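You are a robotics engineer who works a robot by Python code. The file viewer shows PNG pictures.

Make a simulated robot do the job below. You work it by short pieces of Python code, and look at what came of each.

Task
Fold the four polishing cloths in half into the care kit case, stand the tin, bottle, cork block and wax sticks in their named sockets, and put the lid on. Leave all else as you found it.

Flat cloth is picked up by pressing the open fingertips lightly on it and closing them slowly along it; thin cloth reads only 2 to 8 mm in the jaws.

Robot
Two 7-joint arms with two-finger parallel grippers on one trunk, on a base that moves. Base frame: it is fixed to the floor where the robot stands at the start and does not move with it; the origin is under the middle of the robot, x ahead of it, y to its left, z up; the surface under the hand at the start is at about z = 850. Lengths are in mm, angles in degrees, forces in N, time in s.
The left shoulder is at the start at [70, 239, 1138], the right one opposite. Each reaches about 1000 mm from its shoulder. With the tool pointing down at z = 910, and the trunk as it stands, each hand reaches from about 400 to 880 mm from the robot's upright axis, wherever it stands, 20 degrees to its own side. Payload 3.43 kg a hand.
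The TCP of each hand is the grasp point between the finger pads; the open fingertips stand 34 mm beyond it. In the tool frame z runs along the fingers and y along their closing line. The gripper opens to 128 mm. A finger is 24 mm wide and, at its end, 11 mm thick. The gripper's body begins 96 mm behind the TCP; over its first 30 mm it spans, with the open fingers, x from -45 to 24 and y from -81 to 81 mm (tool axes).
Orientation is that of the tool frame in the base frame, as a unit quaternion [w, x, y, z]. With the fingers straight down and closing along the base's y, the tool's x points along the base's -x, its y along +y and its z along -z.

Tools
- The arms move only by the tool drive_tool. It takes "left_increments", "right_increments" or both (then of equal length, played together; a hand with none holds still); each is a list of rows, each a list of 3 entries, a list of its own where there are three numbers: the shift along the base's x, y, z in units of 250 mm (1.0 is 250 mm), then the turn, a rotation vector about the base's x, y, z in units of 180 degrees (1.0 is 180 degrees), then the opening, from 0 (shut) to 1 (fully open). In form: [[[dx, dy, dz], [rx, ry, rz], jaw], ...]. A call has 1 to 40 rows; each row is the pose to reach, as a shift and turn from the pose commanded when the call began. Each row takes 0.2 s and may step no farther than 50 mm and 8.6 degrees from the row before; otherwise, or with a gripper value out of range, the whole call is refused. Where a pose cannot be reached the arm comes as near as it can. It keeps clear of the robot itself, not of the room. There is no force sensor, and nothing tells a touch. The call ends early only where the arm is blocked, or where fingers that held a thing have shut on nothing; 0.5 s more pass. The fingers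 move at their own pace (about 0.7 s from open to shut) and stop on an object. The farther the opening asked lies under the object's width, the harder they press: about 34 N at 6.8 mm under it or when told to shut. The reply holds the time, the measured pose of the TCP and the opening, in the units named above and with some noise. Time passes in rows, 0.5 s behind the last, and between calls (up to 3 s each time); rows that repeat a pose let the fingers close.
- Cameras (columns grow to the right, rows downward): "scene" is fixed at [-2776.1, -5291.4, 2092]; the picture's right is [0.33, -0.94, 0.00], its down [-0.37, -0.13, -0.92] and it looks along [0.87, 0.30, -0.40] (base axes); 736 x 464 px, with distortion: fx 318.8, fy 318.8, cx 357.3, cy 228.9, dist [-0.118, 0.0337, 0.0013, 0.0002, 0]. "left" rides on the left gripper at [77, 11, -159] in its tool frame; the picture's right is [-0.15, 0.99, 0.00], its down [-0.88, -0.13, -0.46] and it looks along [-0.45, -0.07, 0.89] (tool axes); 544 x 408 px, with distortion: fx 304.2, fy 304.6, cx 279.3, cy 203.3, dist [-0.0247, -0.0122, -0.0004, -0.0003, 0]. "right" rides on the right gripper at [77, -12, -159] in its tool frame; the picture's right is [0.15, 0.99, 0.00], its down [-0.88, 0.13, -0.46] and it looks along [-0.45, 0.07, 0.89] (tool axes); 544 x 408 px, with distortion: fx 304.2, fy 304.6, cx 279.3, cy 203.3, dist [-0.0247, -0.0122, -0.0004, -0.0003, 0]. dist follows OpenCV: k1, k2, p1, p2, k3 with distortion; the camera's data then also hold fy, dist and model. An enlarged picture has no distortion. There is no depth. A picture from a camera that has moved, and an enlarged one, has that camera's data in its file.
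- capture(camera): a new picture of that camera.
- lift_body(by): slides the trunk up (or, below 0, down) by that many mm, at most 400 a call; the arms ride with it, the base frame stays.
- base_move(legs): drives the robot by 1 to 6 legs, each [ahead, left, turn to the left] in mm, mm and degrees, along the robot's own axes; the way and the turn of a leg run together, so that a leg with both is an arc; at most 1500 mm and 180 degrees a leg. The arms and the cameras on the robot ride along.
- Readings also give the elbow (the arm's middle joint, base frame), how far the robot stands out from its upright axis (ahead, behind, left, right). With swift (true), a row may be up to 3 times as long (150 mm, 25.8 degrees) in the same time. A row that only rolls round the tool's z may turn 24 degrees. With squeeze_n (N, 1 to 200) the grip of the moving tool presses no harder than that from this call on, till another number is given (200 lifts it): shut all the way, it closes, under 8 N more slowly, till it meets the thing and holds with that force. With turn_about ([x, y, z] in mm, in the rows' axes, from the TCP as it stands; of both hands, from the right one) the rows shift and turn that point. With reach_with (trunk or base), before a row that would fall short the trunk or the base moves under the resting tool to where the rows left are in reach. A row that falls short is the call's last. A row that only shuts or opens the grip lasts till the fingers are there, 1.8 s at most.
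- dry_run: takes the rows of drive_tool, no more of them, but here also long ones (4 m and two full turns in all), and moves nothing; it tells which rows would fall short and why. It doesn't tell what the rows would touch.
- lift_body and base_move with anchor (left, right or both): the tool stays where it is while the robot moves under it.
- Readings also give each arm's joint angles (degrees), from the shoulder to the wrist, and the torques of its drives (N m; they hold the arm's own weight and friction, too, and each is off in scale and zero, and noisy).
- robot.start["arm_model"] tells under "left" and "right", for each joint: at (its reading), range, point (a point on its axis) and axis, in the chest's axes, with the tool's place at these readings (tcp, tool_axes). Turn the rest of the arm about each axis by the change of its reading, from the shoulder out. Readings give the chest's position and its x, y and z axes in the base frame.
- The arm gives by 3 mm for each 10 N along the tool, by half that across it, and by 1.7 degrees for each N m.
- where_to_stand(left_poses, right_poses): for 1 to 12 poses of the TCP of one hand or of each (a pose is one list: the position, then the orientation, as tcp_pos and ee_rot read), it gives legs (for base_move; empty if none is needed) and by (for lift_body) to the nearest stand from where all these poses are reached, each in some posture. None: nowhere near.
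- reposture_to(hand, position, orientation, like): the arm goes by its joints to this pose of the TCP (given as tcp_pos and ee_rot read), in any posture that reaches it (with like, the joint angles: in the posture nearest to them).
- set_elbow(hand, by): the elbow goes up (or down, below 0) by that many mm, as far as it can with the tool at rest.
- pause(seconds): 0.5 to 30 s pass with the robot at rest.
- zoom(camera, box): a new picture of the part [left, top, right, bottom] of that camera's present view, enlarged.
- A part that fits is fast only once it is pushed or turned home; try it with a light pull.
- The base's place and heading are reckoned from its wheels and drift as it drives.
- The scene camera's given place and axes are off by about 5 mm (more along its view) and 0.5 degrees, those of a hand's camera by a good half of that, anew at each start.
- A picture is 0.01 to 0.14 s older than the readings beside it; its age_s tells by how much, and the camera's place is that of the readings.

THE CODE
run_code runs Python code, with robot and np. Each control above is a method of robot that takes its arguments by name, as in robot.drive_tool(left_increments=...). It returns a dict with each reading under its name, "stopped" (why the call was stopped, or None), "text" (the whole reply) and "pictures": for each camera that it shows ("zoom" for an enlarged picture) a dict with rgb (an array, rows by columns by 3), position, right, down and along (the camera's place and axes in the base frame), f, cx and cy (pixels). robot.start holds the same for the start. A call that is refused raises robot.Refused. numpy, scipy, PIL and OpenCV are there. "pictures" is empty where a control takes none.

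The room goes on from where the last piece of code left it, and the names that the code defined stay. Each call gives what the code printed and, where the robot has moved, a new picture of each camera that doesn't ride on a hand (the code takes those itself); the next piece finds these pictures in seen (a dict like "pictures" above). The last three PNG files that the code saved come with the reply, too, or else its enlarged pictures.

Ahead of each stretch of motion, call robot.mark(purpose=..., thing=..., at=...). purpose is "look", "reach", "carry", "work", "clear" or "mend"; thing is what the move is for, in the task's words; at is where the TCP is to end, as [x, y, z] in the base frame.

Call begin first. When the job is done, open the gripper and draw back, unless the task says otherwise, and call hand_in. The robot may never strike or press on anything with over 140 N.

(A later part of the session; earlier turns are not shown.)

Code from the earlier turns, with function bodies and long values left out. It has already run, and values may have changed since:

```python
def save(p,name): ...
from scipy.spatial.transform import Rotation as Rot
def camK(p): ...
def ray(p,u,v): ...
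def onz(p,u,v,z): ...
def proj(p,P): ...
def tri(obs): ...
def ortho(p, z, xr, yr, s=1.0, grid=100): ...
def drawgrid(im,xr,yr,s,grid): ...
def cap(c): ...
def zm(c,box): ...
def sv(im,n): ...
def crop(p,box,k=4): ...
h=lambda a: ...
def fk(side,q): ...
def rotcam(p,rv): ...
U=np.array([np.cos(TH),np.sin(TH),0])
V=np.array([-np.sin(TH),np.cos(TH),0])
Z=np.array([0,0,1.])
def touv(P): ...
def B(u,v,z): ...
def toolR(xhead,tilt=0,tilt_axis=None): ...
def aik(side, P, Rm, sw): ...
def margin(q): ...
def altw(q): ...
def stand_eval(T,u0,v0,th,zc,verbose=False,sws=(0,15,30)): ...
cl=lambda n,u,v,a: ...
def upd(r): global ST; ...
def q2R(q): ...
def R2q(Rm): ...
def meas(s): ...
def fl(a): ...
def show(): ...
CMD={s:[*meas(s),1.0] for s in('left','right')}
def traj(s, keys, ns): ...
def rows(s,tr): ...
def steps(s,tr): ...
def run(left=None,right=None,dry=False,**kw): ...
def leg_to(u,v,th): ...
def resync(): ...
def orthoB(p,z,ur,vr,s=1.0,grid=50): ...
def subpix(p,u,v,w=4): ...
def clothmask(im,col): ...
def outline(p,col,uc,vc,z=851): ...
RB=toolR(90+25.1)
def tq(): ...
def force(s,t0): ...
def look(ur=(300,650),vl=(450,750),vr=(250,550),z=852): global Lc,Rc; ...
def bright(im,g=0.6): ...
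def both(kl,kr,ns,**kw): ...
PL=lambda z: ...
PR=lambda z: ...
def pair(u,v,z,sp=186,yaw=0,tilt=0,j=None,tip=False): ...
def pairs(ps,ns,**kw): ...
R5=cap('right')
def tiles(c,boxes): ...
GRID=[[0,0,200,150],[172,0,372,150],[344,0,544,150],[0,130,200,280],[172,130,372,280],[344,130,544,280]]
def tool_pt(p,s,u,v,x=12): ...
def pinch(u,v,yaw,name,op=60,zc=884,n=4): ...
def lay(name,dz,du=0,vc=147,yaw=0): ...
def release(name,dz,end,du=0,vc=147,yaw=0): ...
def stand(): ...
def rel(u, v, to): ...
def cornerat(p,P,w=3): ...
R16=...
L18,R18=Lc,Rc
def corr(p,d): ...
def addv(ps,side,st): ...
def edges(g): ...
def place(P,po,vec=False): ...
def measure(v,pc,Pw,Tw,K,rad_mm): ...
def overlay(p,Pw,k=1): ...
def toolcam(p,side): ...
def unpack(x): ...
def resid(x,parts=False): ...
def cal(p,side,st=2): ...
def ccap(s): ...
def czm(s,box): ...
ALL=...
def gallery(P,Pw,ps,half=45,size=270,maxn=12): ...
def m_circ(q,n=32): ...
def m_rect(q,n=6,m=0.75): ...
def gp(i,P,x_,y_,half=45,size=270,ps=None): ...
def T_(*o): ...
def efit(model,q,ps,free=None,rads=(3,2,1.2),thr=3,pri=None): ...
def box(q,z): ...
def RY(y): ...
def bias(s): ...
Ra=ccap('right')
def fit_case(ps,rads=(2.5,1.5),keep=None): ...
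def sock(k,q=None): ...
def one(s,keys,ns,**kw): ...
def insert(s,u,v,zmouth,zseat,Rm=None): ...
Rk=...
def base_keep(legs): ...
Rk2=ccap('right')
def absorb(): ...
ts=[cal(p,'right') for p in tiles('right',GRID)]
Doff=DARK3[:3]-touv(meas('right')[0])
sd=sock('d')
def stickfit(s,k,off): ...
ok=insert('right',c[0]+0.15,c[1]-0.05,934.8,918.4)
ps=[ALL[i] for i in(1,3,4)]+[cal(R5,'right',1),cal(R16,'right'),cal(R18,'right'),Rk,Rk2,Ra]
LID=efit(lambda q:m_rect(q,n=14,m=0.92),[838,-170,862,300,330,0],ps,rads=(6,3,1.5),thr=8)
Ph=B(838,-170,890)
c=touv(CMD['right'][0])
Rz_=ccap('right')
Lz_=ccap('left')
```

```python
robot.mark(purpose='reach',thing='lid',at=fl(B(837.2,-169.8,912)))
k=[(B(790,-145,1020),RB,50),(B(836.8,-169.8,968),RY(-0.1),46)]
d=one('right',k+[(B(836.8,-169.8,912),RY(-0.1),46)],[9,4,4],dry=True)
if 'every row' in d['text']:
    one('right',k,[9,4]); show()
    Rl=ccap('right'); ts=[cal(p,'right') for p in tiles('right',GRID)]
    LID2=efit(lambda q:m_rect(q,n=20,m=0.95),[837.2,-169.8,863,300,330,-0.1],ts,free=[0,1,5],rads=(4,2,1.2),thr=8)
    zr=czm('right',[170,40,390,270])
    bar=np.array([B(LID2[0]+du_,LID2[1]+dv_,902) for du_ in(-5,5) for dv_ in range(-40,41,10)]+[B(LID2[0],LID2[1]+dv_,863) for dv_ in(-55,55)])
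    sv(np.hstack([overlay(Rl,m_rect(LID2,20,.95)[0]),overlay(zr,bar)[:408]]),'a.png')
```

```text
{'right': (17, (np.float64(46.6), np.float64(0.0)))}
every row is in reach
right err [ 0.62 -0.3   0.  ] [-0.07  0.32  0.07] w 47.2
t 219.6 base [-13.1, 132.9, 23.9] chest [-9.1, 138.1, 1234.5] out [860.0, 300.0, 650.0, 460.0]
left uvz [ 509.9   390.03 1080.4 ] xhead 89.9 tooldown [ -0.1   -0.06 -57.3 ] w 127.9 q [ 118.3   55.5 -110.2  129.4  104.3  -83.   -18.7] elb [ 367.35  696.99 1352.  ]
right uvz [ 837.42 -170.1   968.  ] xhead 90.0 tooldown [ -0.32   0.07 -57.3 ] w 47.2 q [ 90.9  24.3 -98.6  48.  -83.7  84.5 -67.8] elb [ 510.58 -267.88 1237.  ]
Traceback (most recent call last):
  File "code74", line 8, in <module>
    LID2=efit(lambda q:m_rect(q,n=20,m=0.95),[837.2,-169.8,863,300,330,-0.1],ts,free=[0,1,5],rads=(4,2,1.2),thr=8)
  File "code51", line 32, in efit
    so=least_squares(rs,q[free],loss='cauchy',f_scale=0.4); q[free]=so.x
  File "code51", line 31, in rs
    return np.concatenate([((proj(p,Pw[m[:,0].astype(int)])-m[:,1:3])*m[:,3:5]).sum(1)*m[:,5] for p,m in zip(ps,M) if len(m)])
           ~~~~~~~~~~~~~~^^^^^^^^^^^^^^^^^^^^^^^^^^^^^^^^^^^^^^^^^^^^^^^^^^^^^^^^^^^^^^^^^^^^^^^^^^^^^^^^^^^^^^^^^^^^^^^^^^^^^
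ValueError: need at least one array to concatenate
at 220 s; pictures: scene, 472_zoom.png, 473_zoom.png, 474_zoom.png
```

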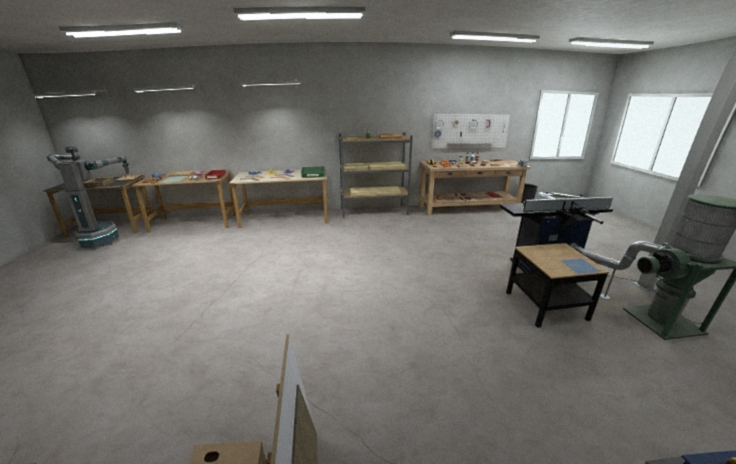

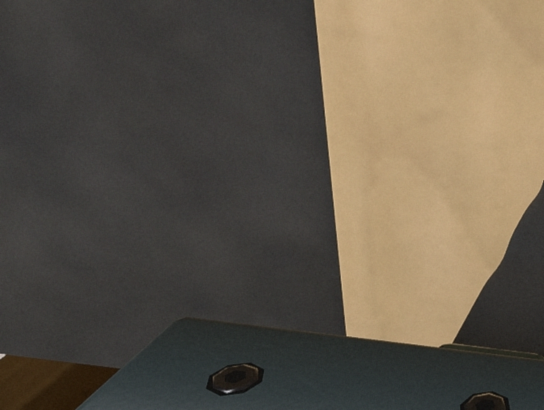

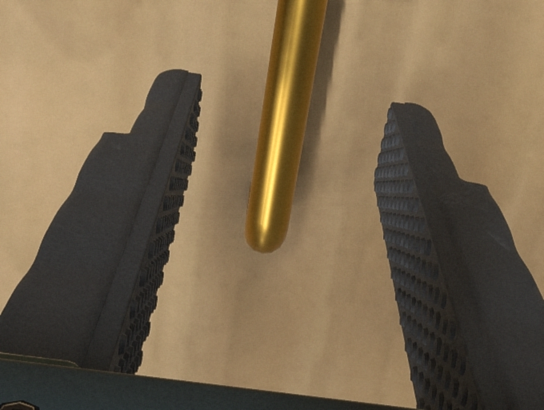

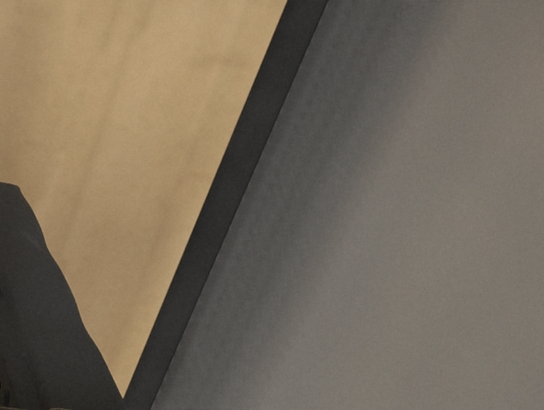

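```python
LID2=efit(lambda q:m_rect(q,n=20,m=0.95),[837.2,-169.8,863,300,330,-0.1],ts,free=[0,2,5],rads=(4,2,1.2),thr=8)
zr=czm('right',[170,40,390,270])
def barpts(L,dz=0): return np.array([B(L[0]+du_,L[1]+dv_,902+dz) for du_ in(-6,6) for dv_ in range(-40,41,10)]+[B(L[0],L[1]+dv_,902+dz) for dv_ in(-60,60)]+[B(L[0],L[1]+dv_,863+dz) for dv_ in(-61,61)])
sv(overlay(Rl,m_rect(LID2,20,.95)[0],2),'a.png'); sv(overlay(zr,barpts(LID2),2),'b.png')
print(cornerat(Rz_,B(687.3,-4.6,863),4))
```

```text
fit [ 836.79 -169.8   863.25  300.    330.     -0.21] n 34 med 0.01904389781611808
[684.95  -5.75 863.  ]
at 220 s; pictures: a.png, b.png
```

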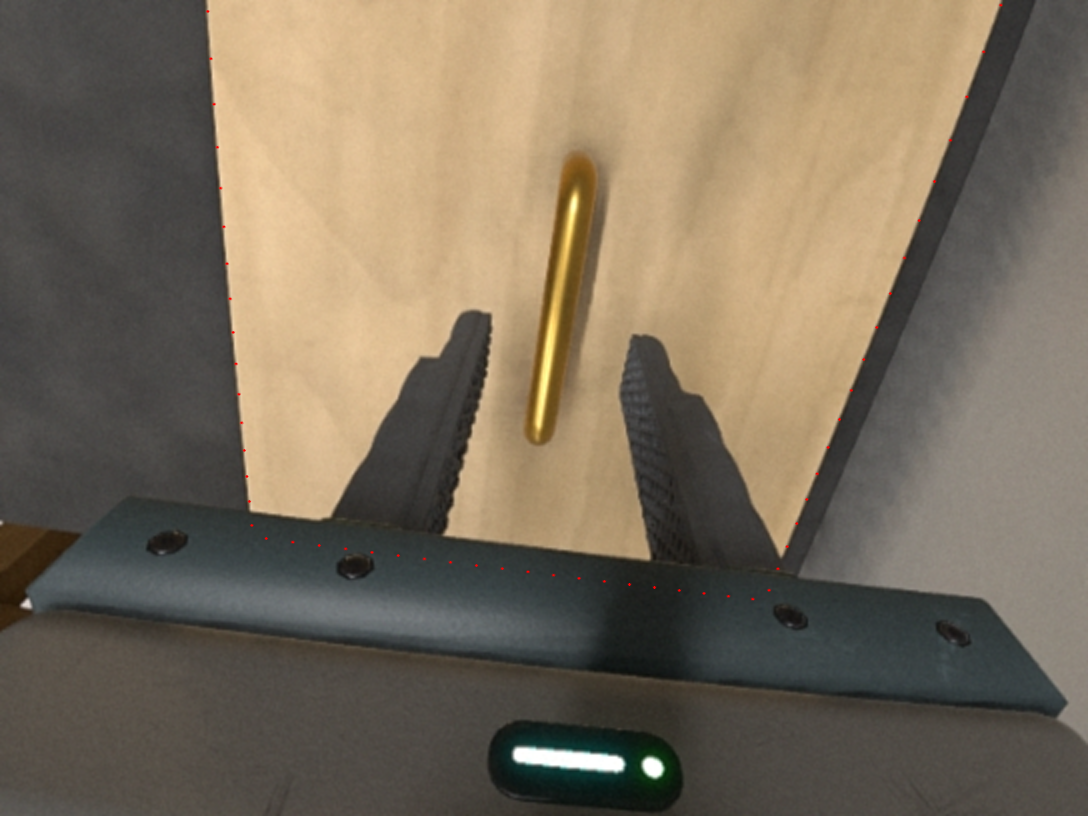

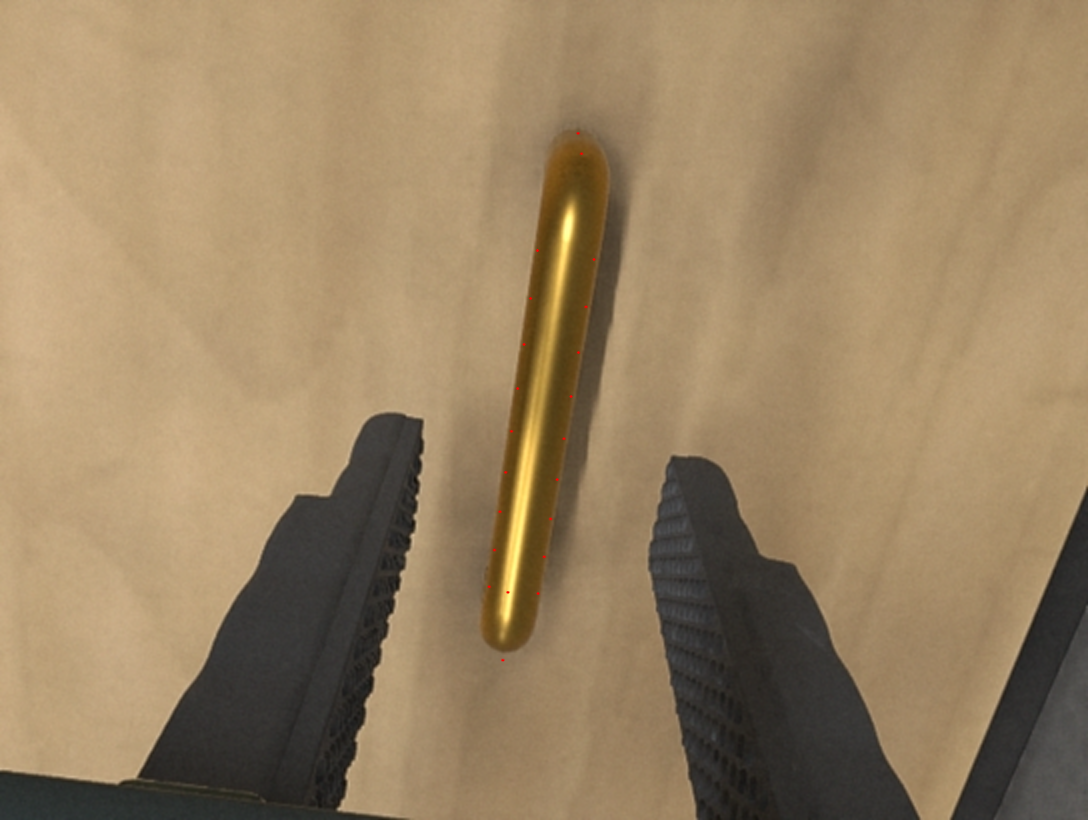

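```python
LID3=efit(lambda q:m_rect(q,n=20,m=0.95),LID2,[Rz_],free=[1],rads=(2,1.2),thr=8)
print(fit_case([Rz_]))
CMD['right'][0]=CMD['right'][0]+B(0.5,-0.2,0)
one('right',[(B(836.8,LID3[1],912),RY(-0.2),34)],[5]); one('right',[(None,None,0)],[1],squeeze_n=200); show(); t0=tq()
ts=[cal(p,'right') for p in tiles('right',GRID)]
LID4=efit(lambda q:m_rect(q,n=20,m=0.95),LID3,ts,free=[0,2,5],rads=(3,1.5),thr=8)
Rg=ccap('right'); zg=czm('right',[170,20,390,270]); Pg,Rgm=meas('right')
LIDoff=LID4[:3]-touv(Pg); print(LIDoff)
sv(np.hstack([overlay(Rg,m_rect(LID4,20,.95)[0]),overlay(zg,barpts(LID4))[:408]]),'a.png')
```

```text
fit [ 836.79 -169.85  863.25  300.    330.     -0.21] n 24 med 0.1477392187738581
case [500.76 146.46  -0.26] n 116 med 0.08174660028793343
[500.76 146.46  -0.26]
right err [ 0.18 -0.48  0.  ] [-0.1   0.06  0.17] w 33.1
right err [-0.09 -0.35 -0.1 ] [-0.19  0.12  0.1 ] w 13.5
t 221.9 base [-13.1, 132.8, 23.9] chest [-9.2, 137.9, 1234.5] out [860.0, 300.0, 650.0, 460.0]
left uvz [ 509.95  389.9  1080.4 ] xhead 89.9 tooldown [ -0.1   -0.06 -57.3 ] w 127.9 q [ 118.3   55.5 -110.2  129.4  104.3  -83.   -18.7] elb [ 368.26  696.56 1352.  ]
right uvz [ 836.71 -170.2   911.9 ] xhead 89.9 tooldown [ -0.19  -0.12 -57.3 ] w 13.5 q [ 86.6  23.5 -99.1  46.5 -85.2  80.2 -68.3] elb [ 511.31 -261.6  1206.  ]
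fit [ 837.12 -169.85  863.39  300.    330.     -0.21] n 24 med 0.016630772234987747
[  0.41   0.35 -48.51]
at 222 s; pictures: scene, a.png
```

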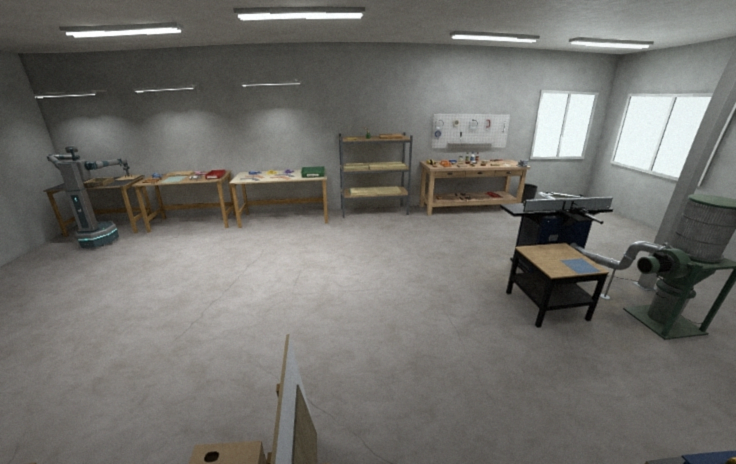

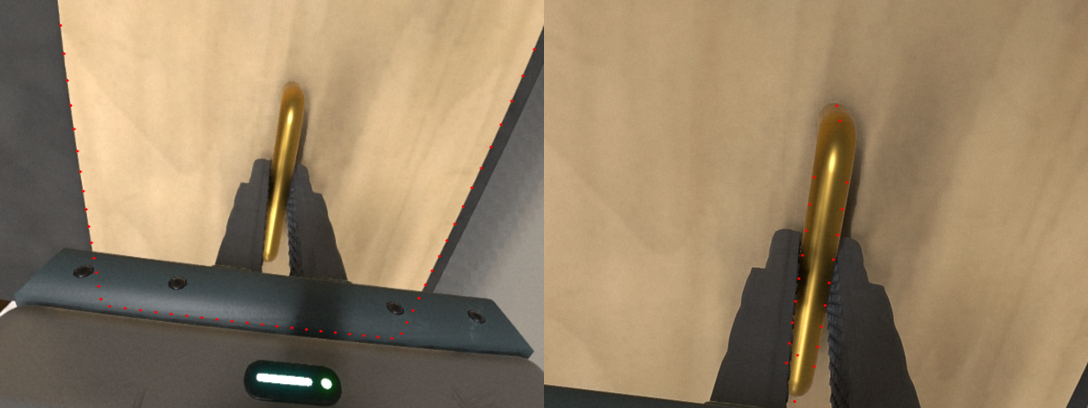

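```python
CASE=np.array([500.7,146.3,-0.22])
tu,tv=CASE[0]-LIDoff[0],CASE[1]-LIDoff[1]
robot.mark(purpose='carry',thing='lid',at=fl(B(tu,tv,982)))
k=[(B(835,-170,965),None,0),(B(815,-152,1020),None,0),(B(660,-5,1032),None,0),(B(tu+6,tv-6,1022),RY(-0.2),0),(B(tu,tv,1000),RY(-0.2),0)]; ns=[4,4,7,8,4]
d=one('right',k,ns,dry=True)
if 'every row' in d['text']:
    one('right',k,ns); show()
    Rh=ccap('right'); Lh=ccap('left'); tsr=[cal(p,'right') for p in tiles('right',GRID)]; tsl=[cal(p,'left') for p in tiles('left',GRID)]
    P=touv(meas('right')[0]); Lq=[*(P+LIDoff),300,330,-0.2]
    sv(np.hstack([overlay(Lh,m_rect(Lq,20,.95)[0]),overlay(Rh,m_rect(Lq,20,.95)[0])]),'a.png')
    zl=czm('left',[150,140,430,300]); sv(overlay(zl,m_rect(Lq,20,.95)[0],2),'b.png')
    sv(zm('scene',[88,160,136,190])['rgb'],'c.png')
```

```text
{'right': (27, (np.float64(37.2), np.float64(0.0)))}
every row is in reach
right err [-0.09  0.83  0.2 ] [-0.19  0.12  0.17] w 13.5
t 227.7 base [-13.0, 132.9, 23.9] chest [-9.4, 139.1, 1234.4] out [560.0, 300.0, 650.0, 370.0]
left uvz [ 510.29  390.62 1080.  ] xhead 89.9 tooldown [ -0.16   0.04 -57.3 ] w 127.9 q [ 118.3   55.4 -110.2  129.4  104.3  -83.   -18.7] elb [ 368.26  696.56 1352.  ]
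right uvz [ 500.2   146.78 1000.2 ] xhead 90.0 tooldown [ -0.19  -0.12 -57.3 ] w 13.5 q [ 98.1  13.1 -98.2 116.6 -85.8  80.9  11.5] elb [ 529.54 -187.32 1290.  ]
at 228 s; pictures: scene, a.png, b.png, c.png
```

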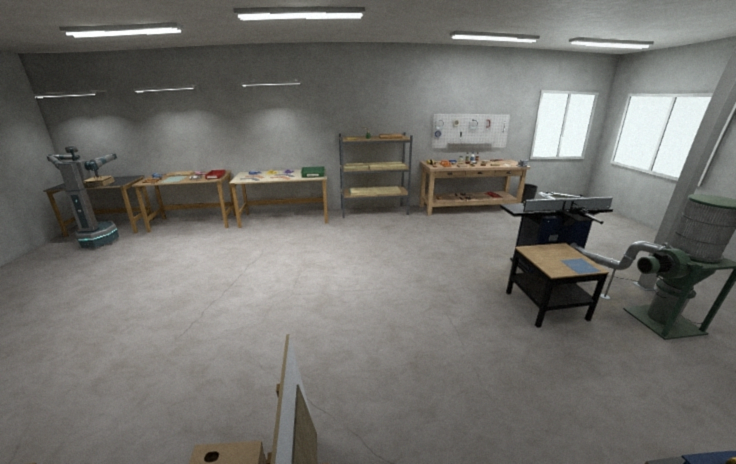

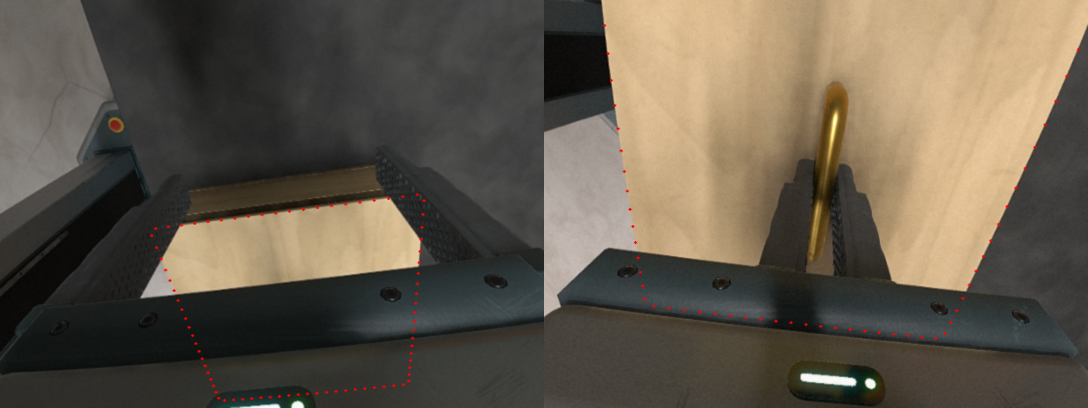

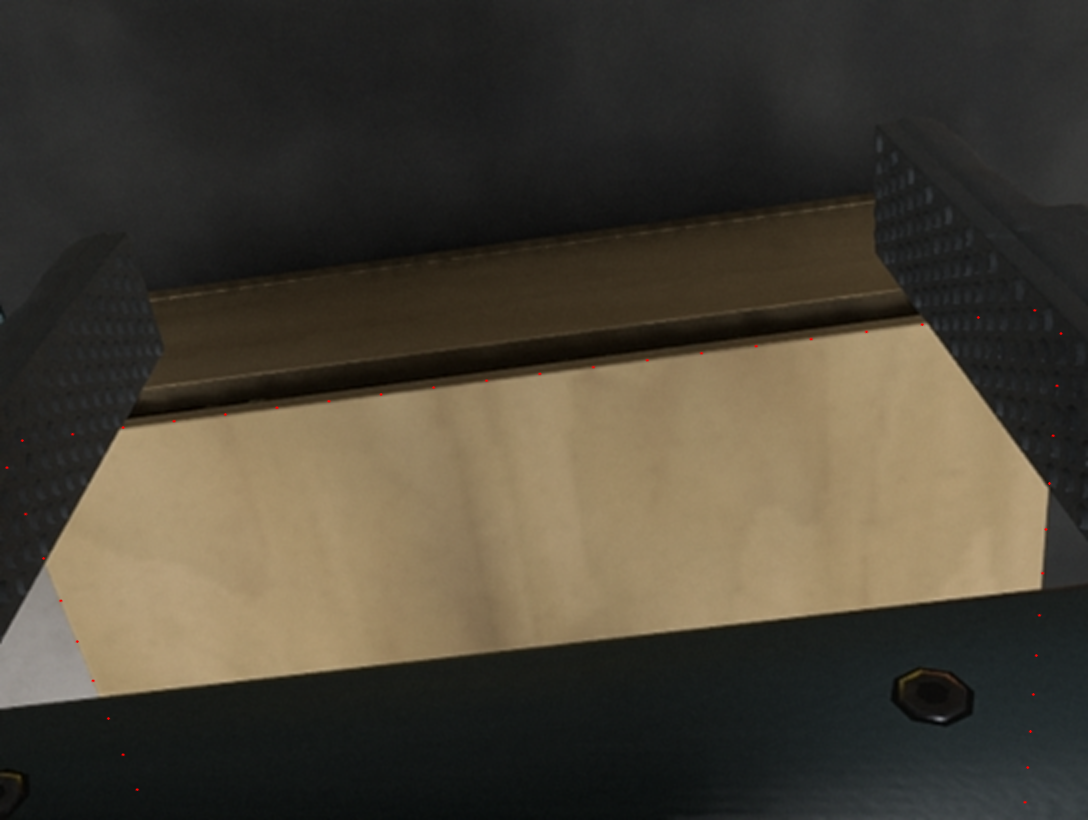

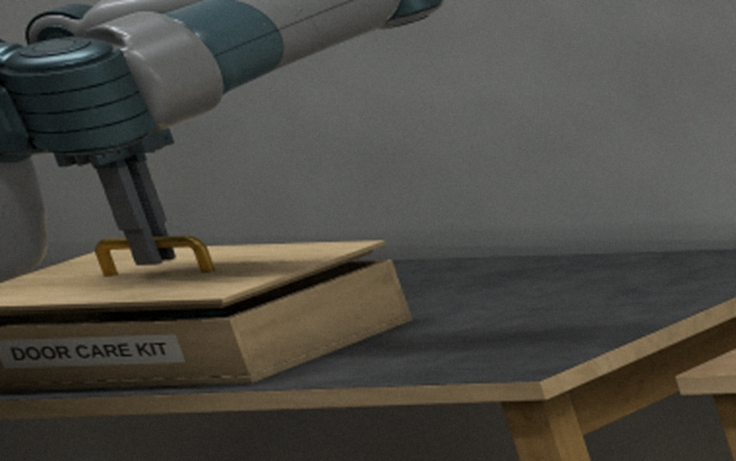

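```python
def m_lid(q):
    P,T=m_rect([0,0,0,300,330,0],24,0.95); Rm=Rot.from_rotvec(np.radians(U*q[3]+V*q[4]+Z*q[5])).as_matrix()
    return P@Rm.T+B(*q[:3]),T@Rm.T
Ll=efit(m_lid,[*Lq[:3],0,0,-0.2],[zl]+tsl[3:]+tsr,free=[0,1,2,4,5],rads=(2,1.2),thr=8)
print(touv(onz(zl,272,177.5,927.4)),touv(onz(zl,90,191.5,927.4)),touv(onz(zl,430,148.5,927.4)))
for z in(944,945,946,947): print(z,touv(onz(zl,272,182.3,z)))
print('CASE',CASE, 'left rim v',CASE[1]+164.9)
```

```text
fit [500.78 146.96 951.58   0.     0.05  -0.07] n 70 med 0.03957698038078006
[509.88 304.77 927.4 ] [399.29 311.7  927.4 ] [603.66 309.98 927.4 ]
944 [510.15 310.39 944.  ]
945 [510.19 310.93 945.  ]
946 [510.23 311.46 946.  ]
947 [510.27 312.   947.  ]
CASE [500.7  146.3   -0.22] left rim v 311.20000000000005
at 228 s; pictures: none, as the robot has not moved
```

```python
c=touv(CMD['right'][0]); t0=tq()
one('right',[(B(c[0]-0.05,c[1]-0.6,984),RY(-0.33),0)],[4]); print(force('right',t0),meas('right')[0][2])
if bias('right')[2]<2.2:
    one('right',[(B(c[0]-0.05,c[1]-0.6,979),RY(-0.33),0)],[3]); print(force('right',t0),meas('right')[0][2])
zl=czm('left',[150,140,430,300]); tsr=[cal(p,'right') for p in tiles('right',GRID)]
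P=touv(meas('right')[0]); Ll=efit(m_lid,[*(P+LIDoff),0,0,-0.2],[zl]+tsr,free=[0,1,2,4,5],rads=(2,1.2),thr=8)
sv(overlay(zl,m_lid(Ll)[0],2),'b.png'); sv(zm('scene',[92,168,124,188])['rgb'],'c.png')
```

```text
right err [-0.43  0.84 -0.2 ] [-0.19  0.12  0.3 ] w 13.5
[ 0.1   0.88 -0.52] 983.8
right err [0.11 0.81 2.9 ] [-0.19  0.12  0.3 ] w 13.5
[ 0.32 -0.11  4.66] 981.9
fit [500.96 146.52 933.25   0.     0.11  -0.1 ] n 47 med 0.04447079558325702
at 230 s; pictures: scene, b.png, c.png
```

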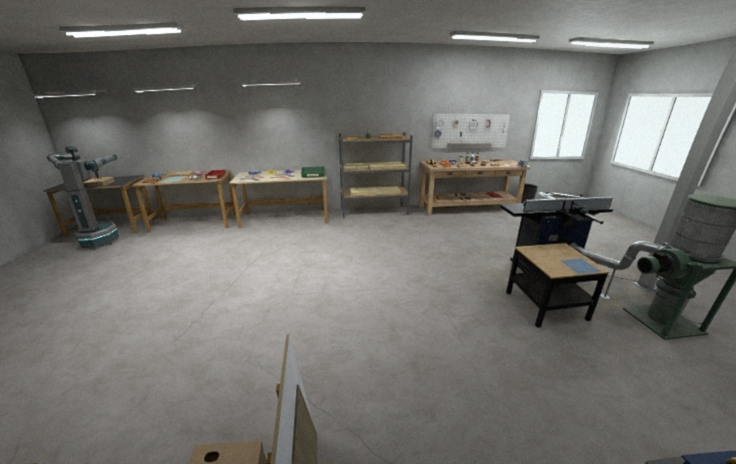

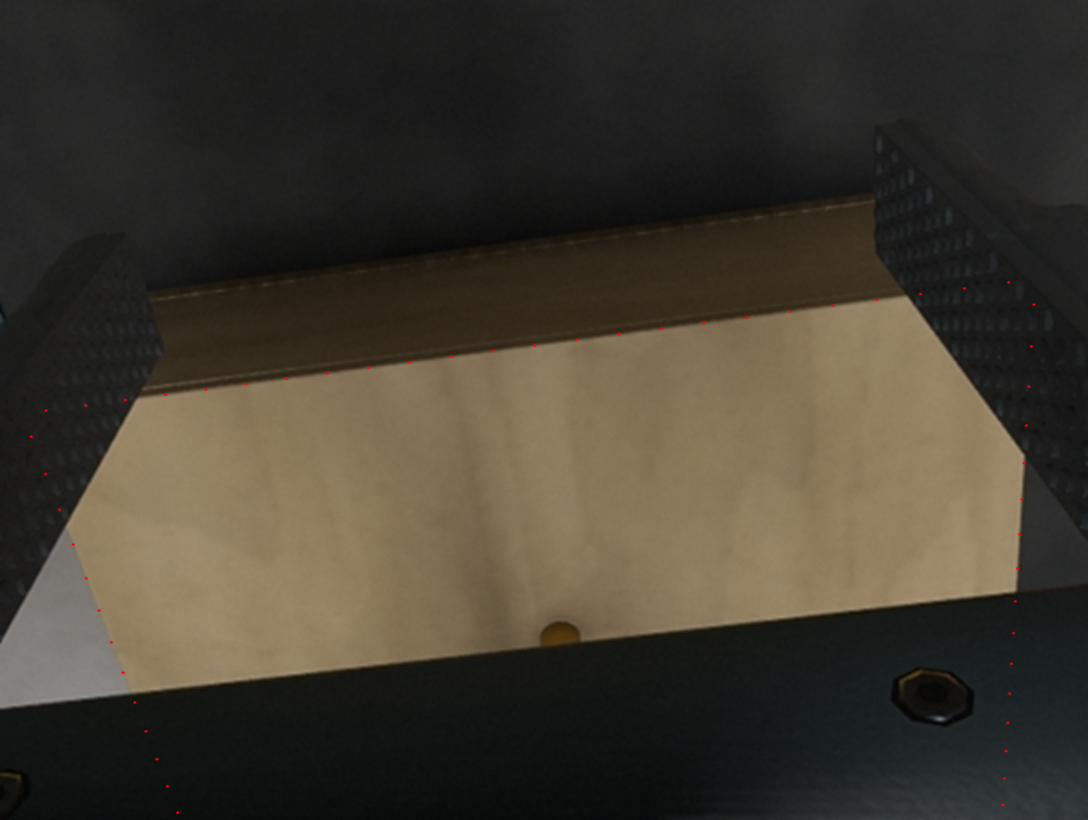

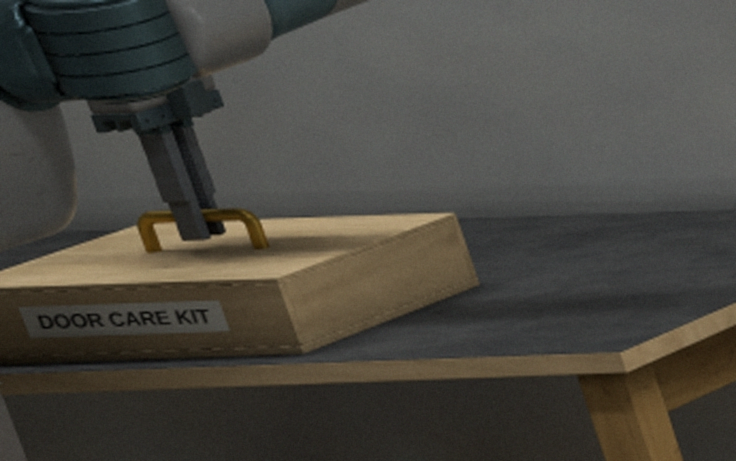

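```python
c=touv(CMD['right'][0])
robot.mark(purpose='clear',thing='lid',at=fl(B(490,40,1130)))
one('right',[(B(c[0],c[1],981.5),None,40),(B(c[0],c[1],1040),None,70),(B(490,40,1130),RB,128)],[2,4,6]); show()
Rf=ccap('right'); Lf=ccap('left'); zl=czm('left',[150,140,430,300]); tsr=[cal(p,'right') for p in tiles('right',GRID)]
Lf_=efit(m_lid,Ll,[zl]+tsr,rads=(2,1.2),thr=8)
sv(np.hstack([Lf['rgb'],Rf['rgb']]),'a.png'); sv(zm('scene',[92,168,124,188])['rgb'],'b.png'); sv(zm('scene',[40,140,200,240])['rgb'],'c.png')
```

```text
right err [-0.31 -0.05  0.1 ] [ 0.03  0.26 -0.1 ] w 127.9
t 232.7 base [-13.1, 132.9, 23.9] chest [-10.0, 137.7, 1235.8] out [540.0, 300.0, 650.0, 480.0]
left uvz [ 509.81  390.07 1080.3 ] xhead 89.9 tooldown [ -0.16   0.04 -57.3 ] w 127.9 q [ 118.1   55.5 -110.3  129.3  104.1  -82.8  -18.8] elb [ 368.26  696.56 1352.  ]
right uvz [ 489.69   39.95 1130.1 ] xhead 89.9 tooldown [ -0.22   0.13 -57.3 ] w 127.9 q [109.   29.  -89.4 123.8 -70.8  88.8   3.6] elb [ 475.13 -298.76 1364.  ]
fit [500.96 146.61 933.15  -0.08   0.07  -0.1 ] n 76 med 0.026970062295211747
at 233 s; pictures: scene, a.png, b.png, c.png
```

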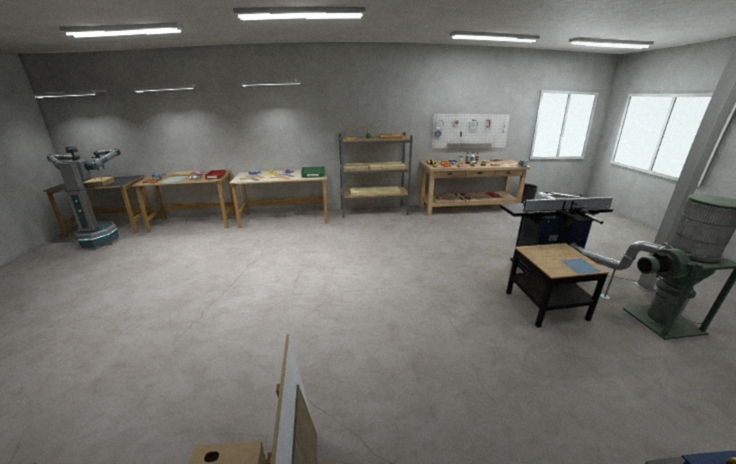

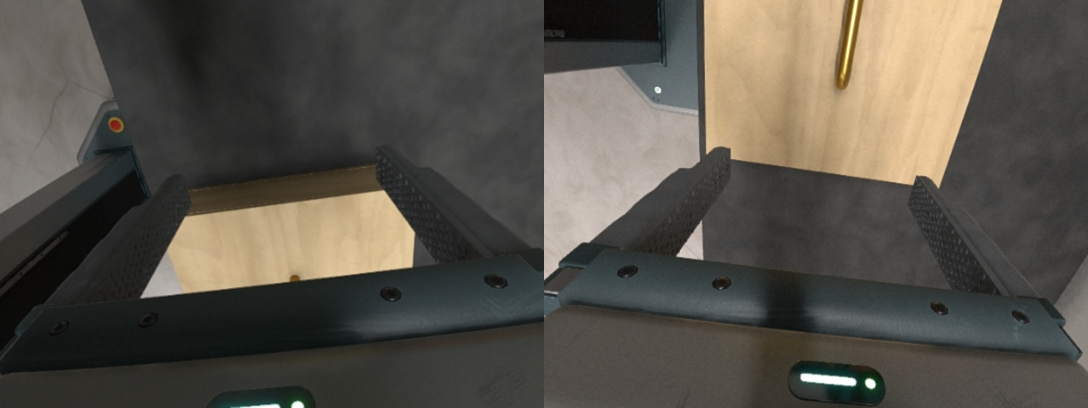

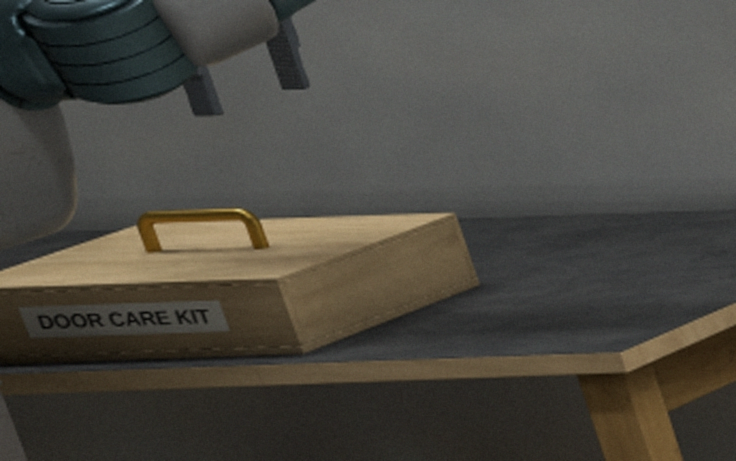

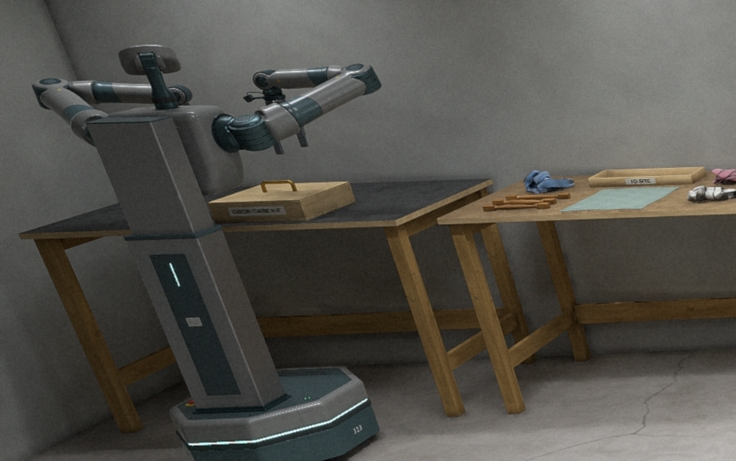

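Request:
hand_in()

```text
Handed in.
```

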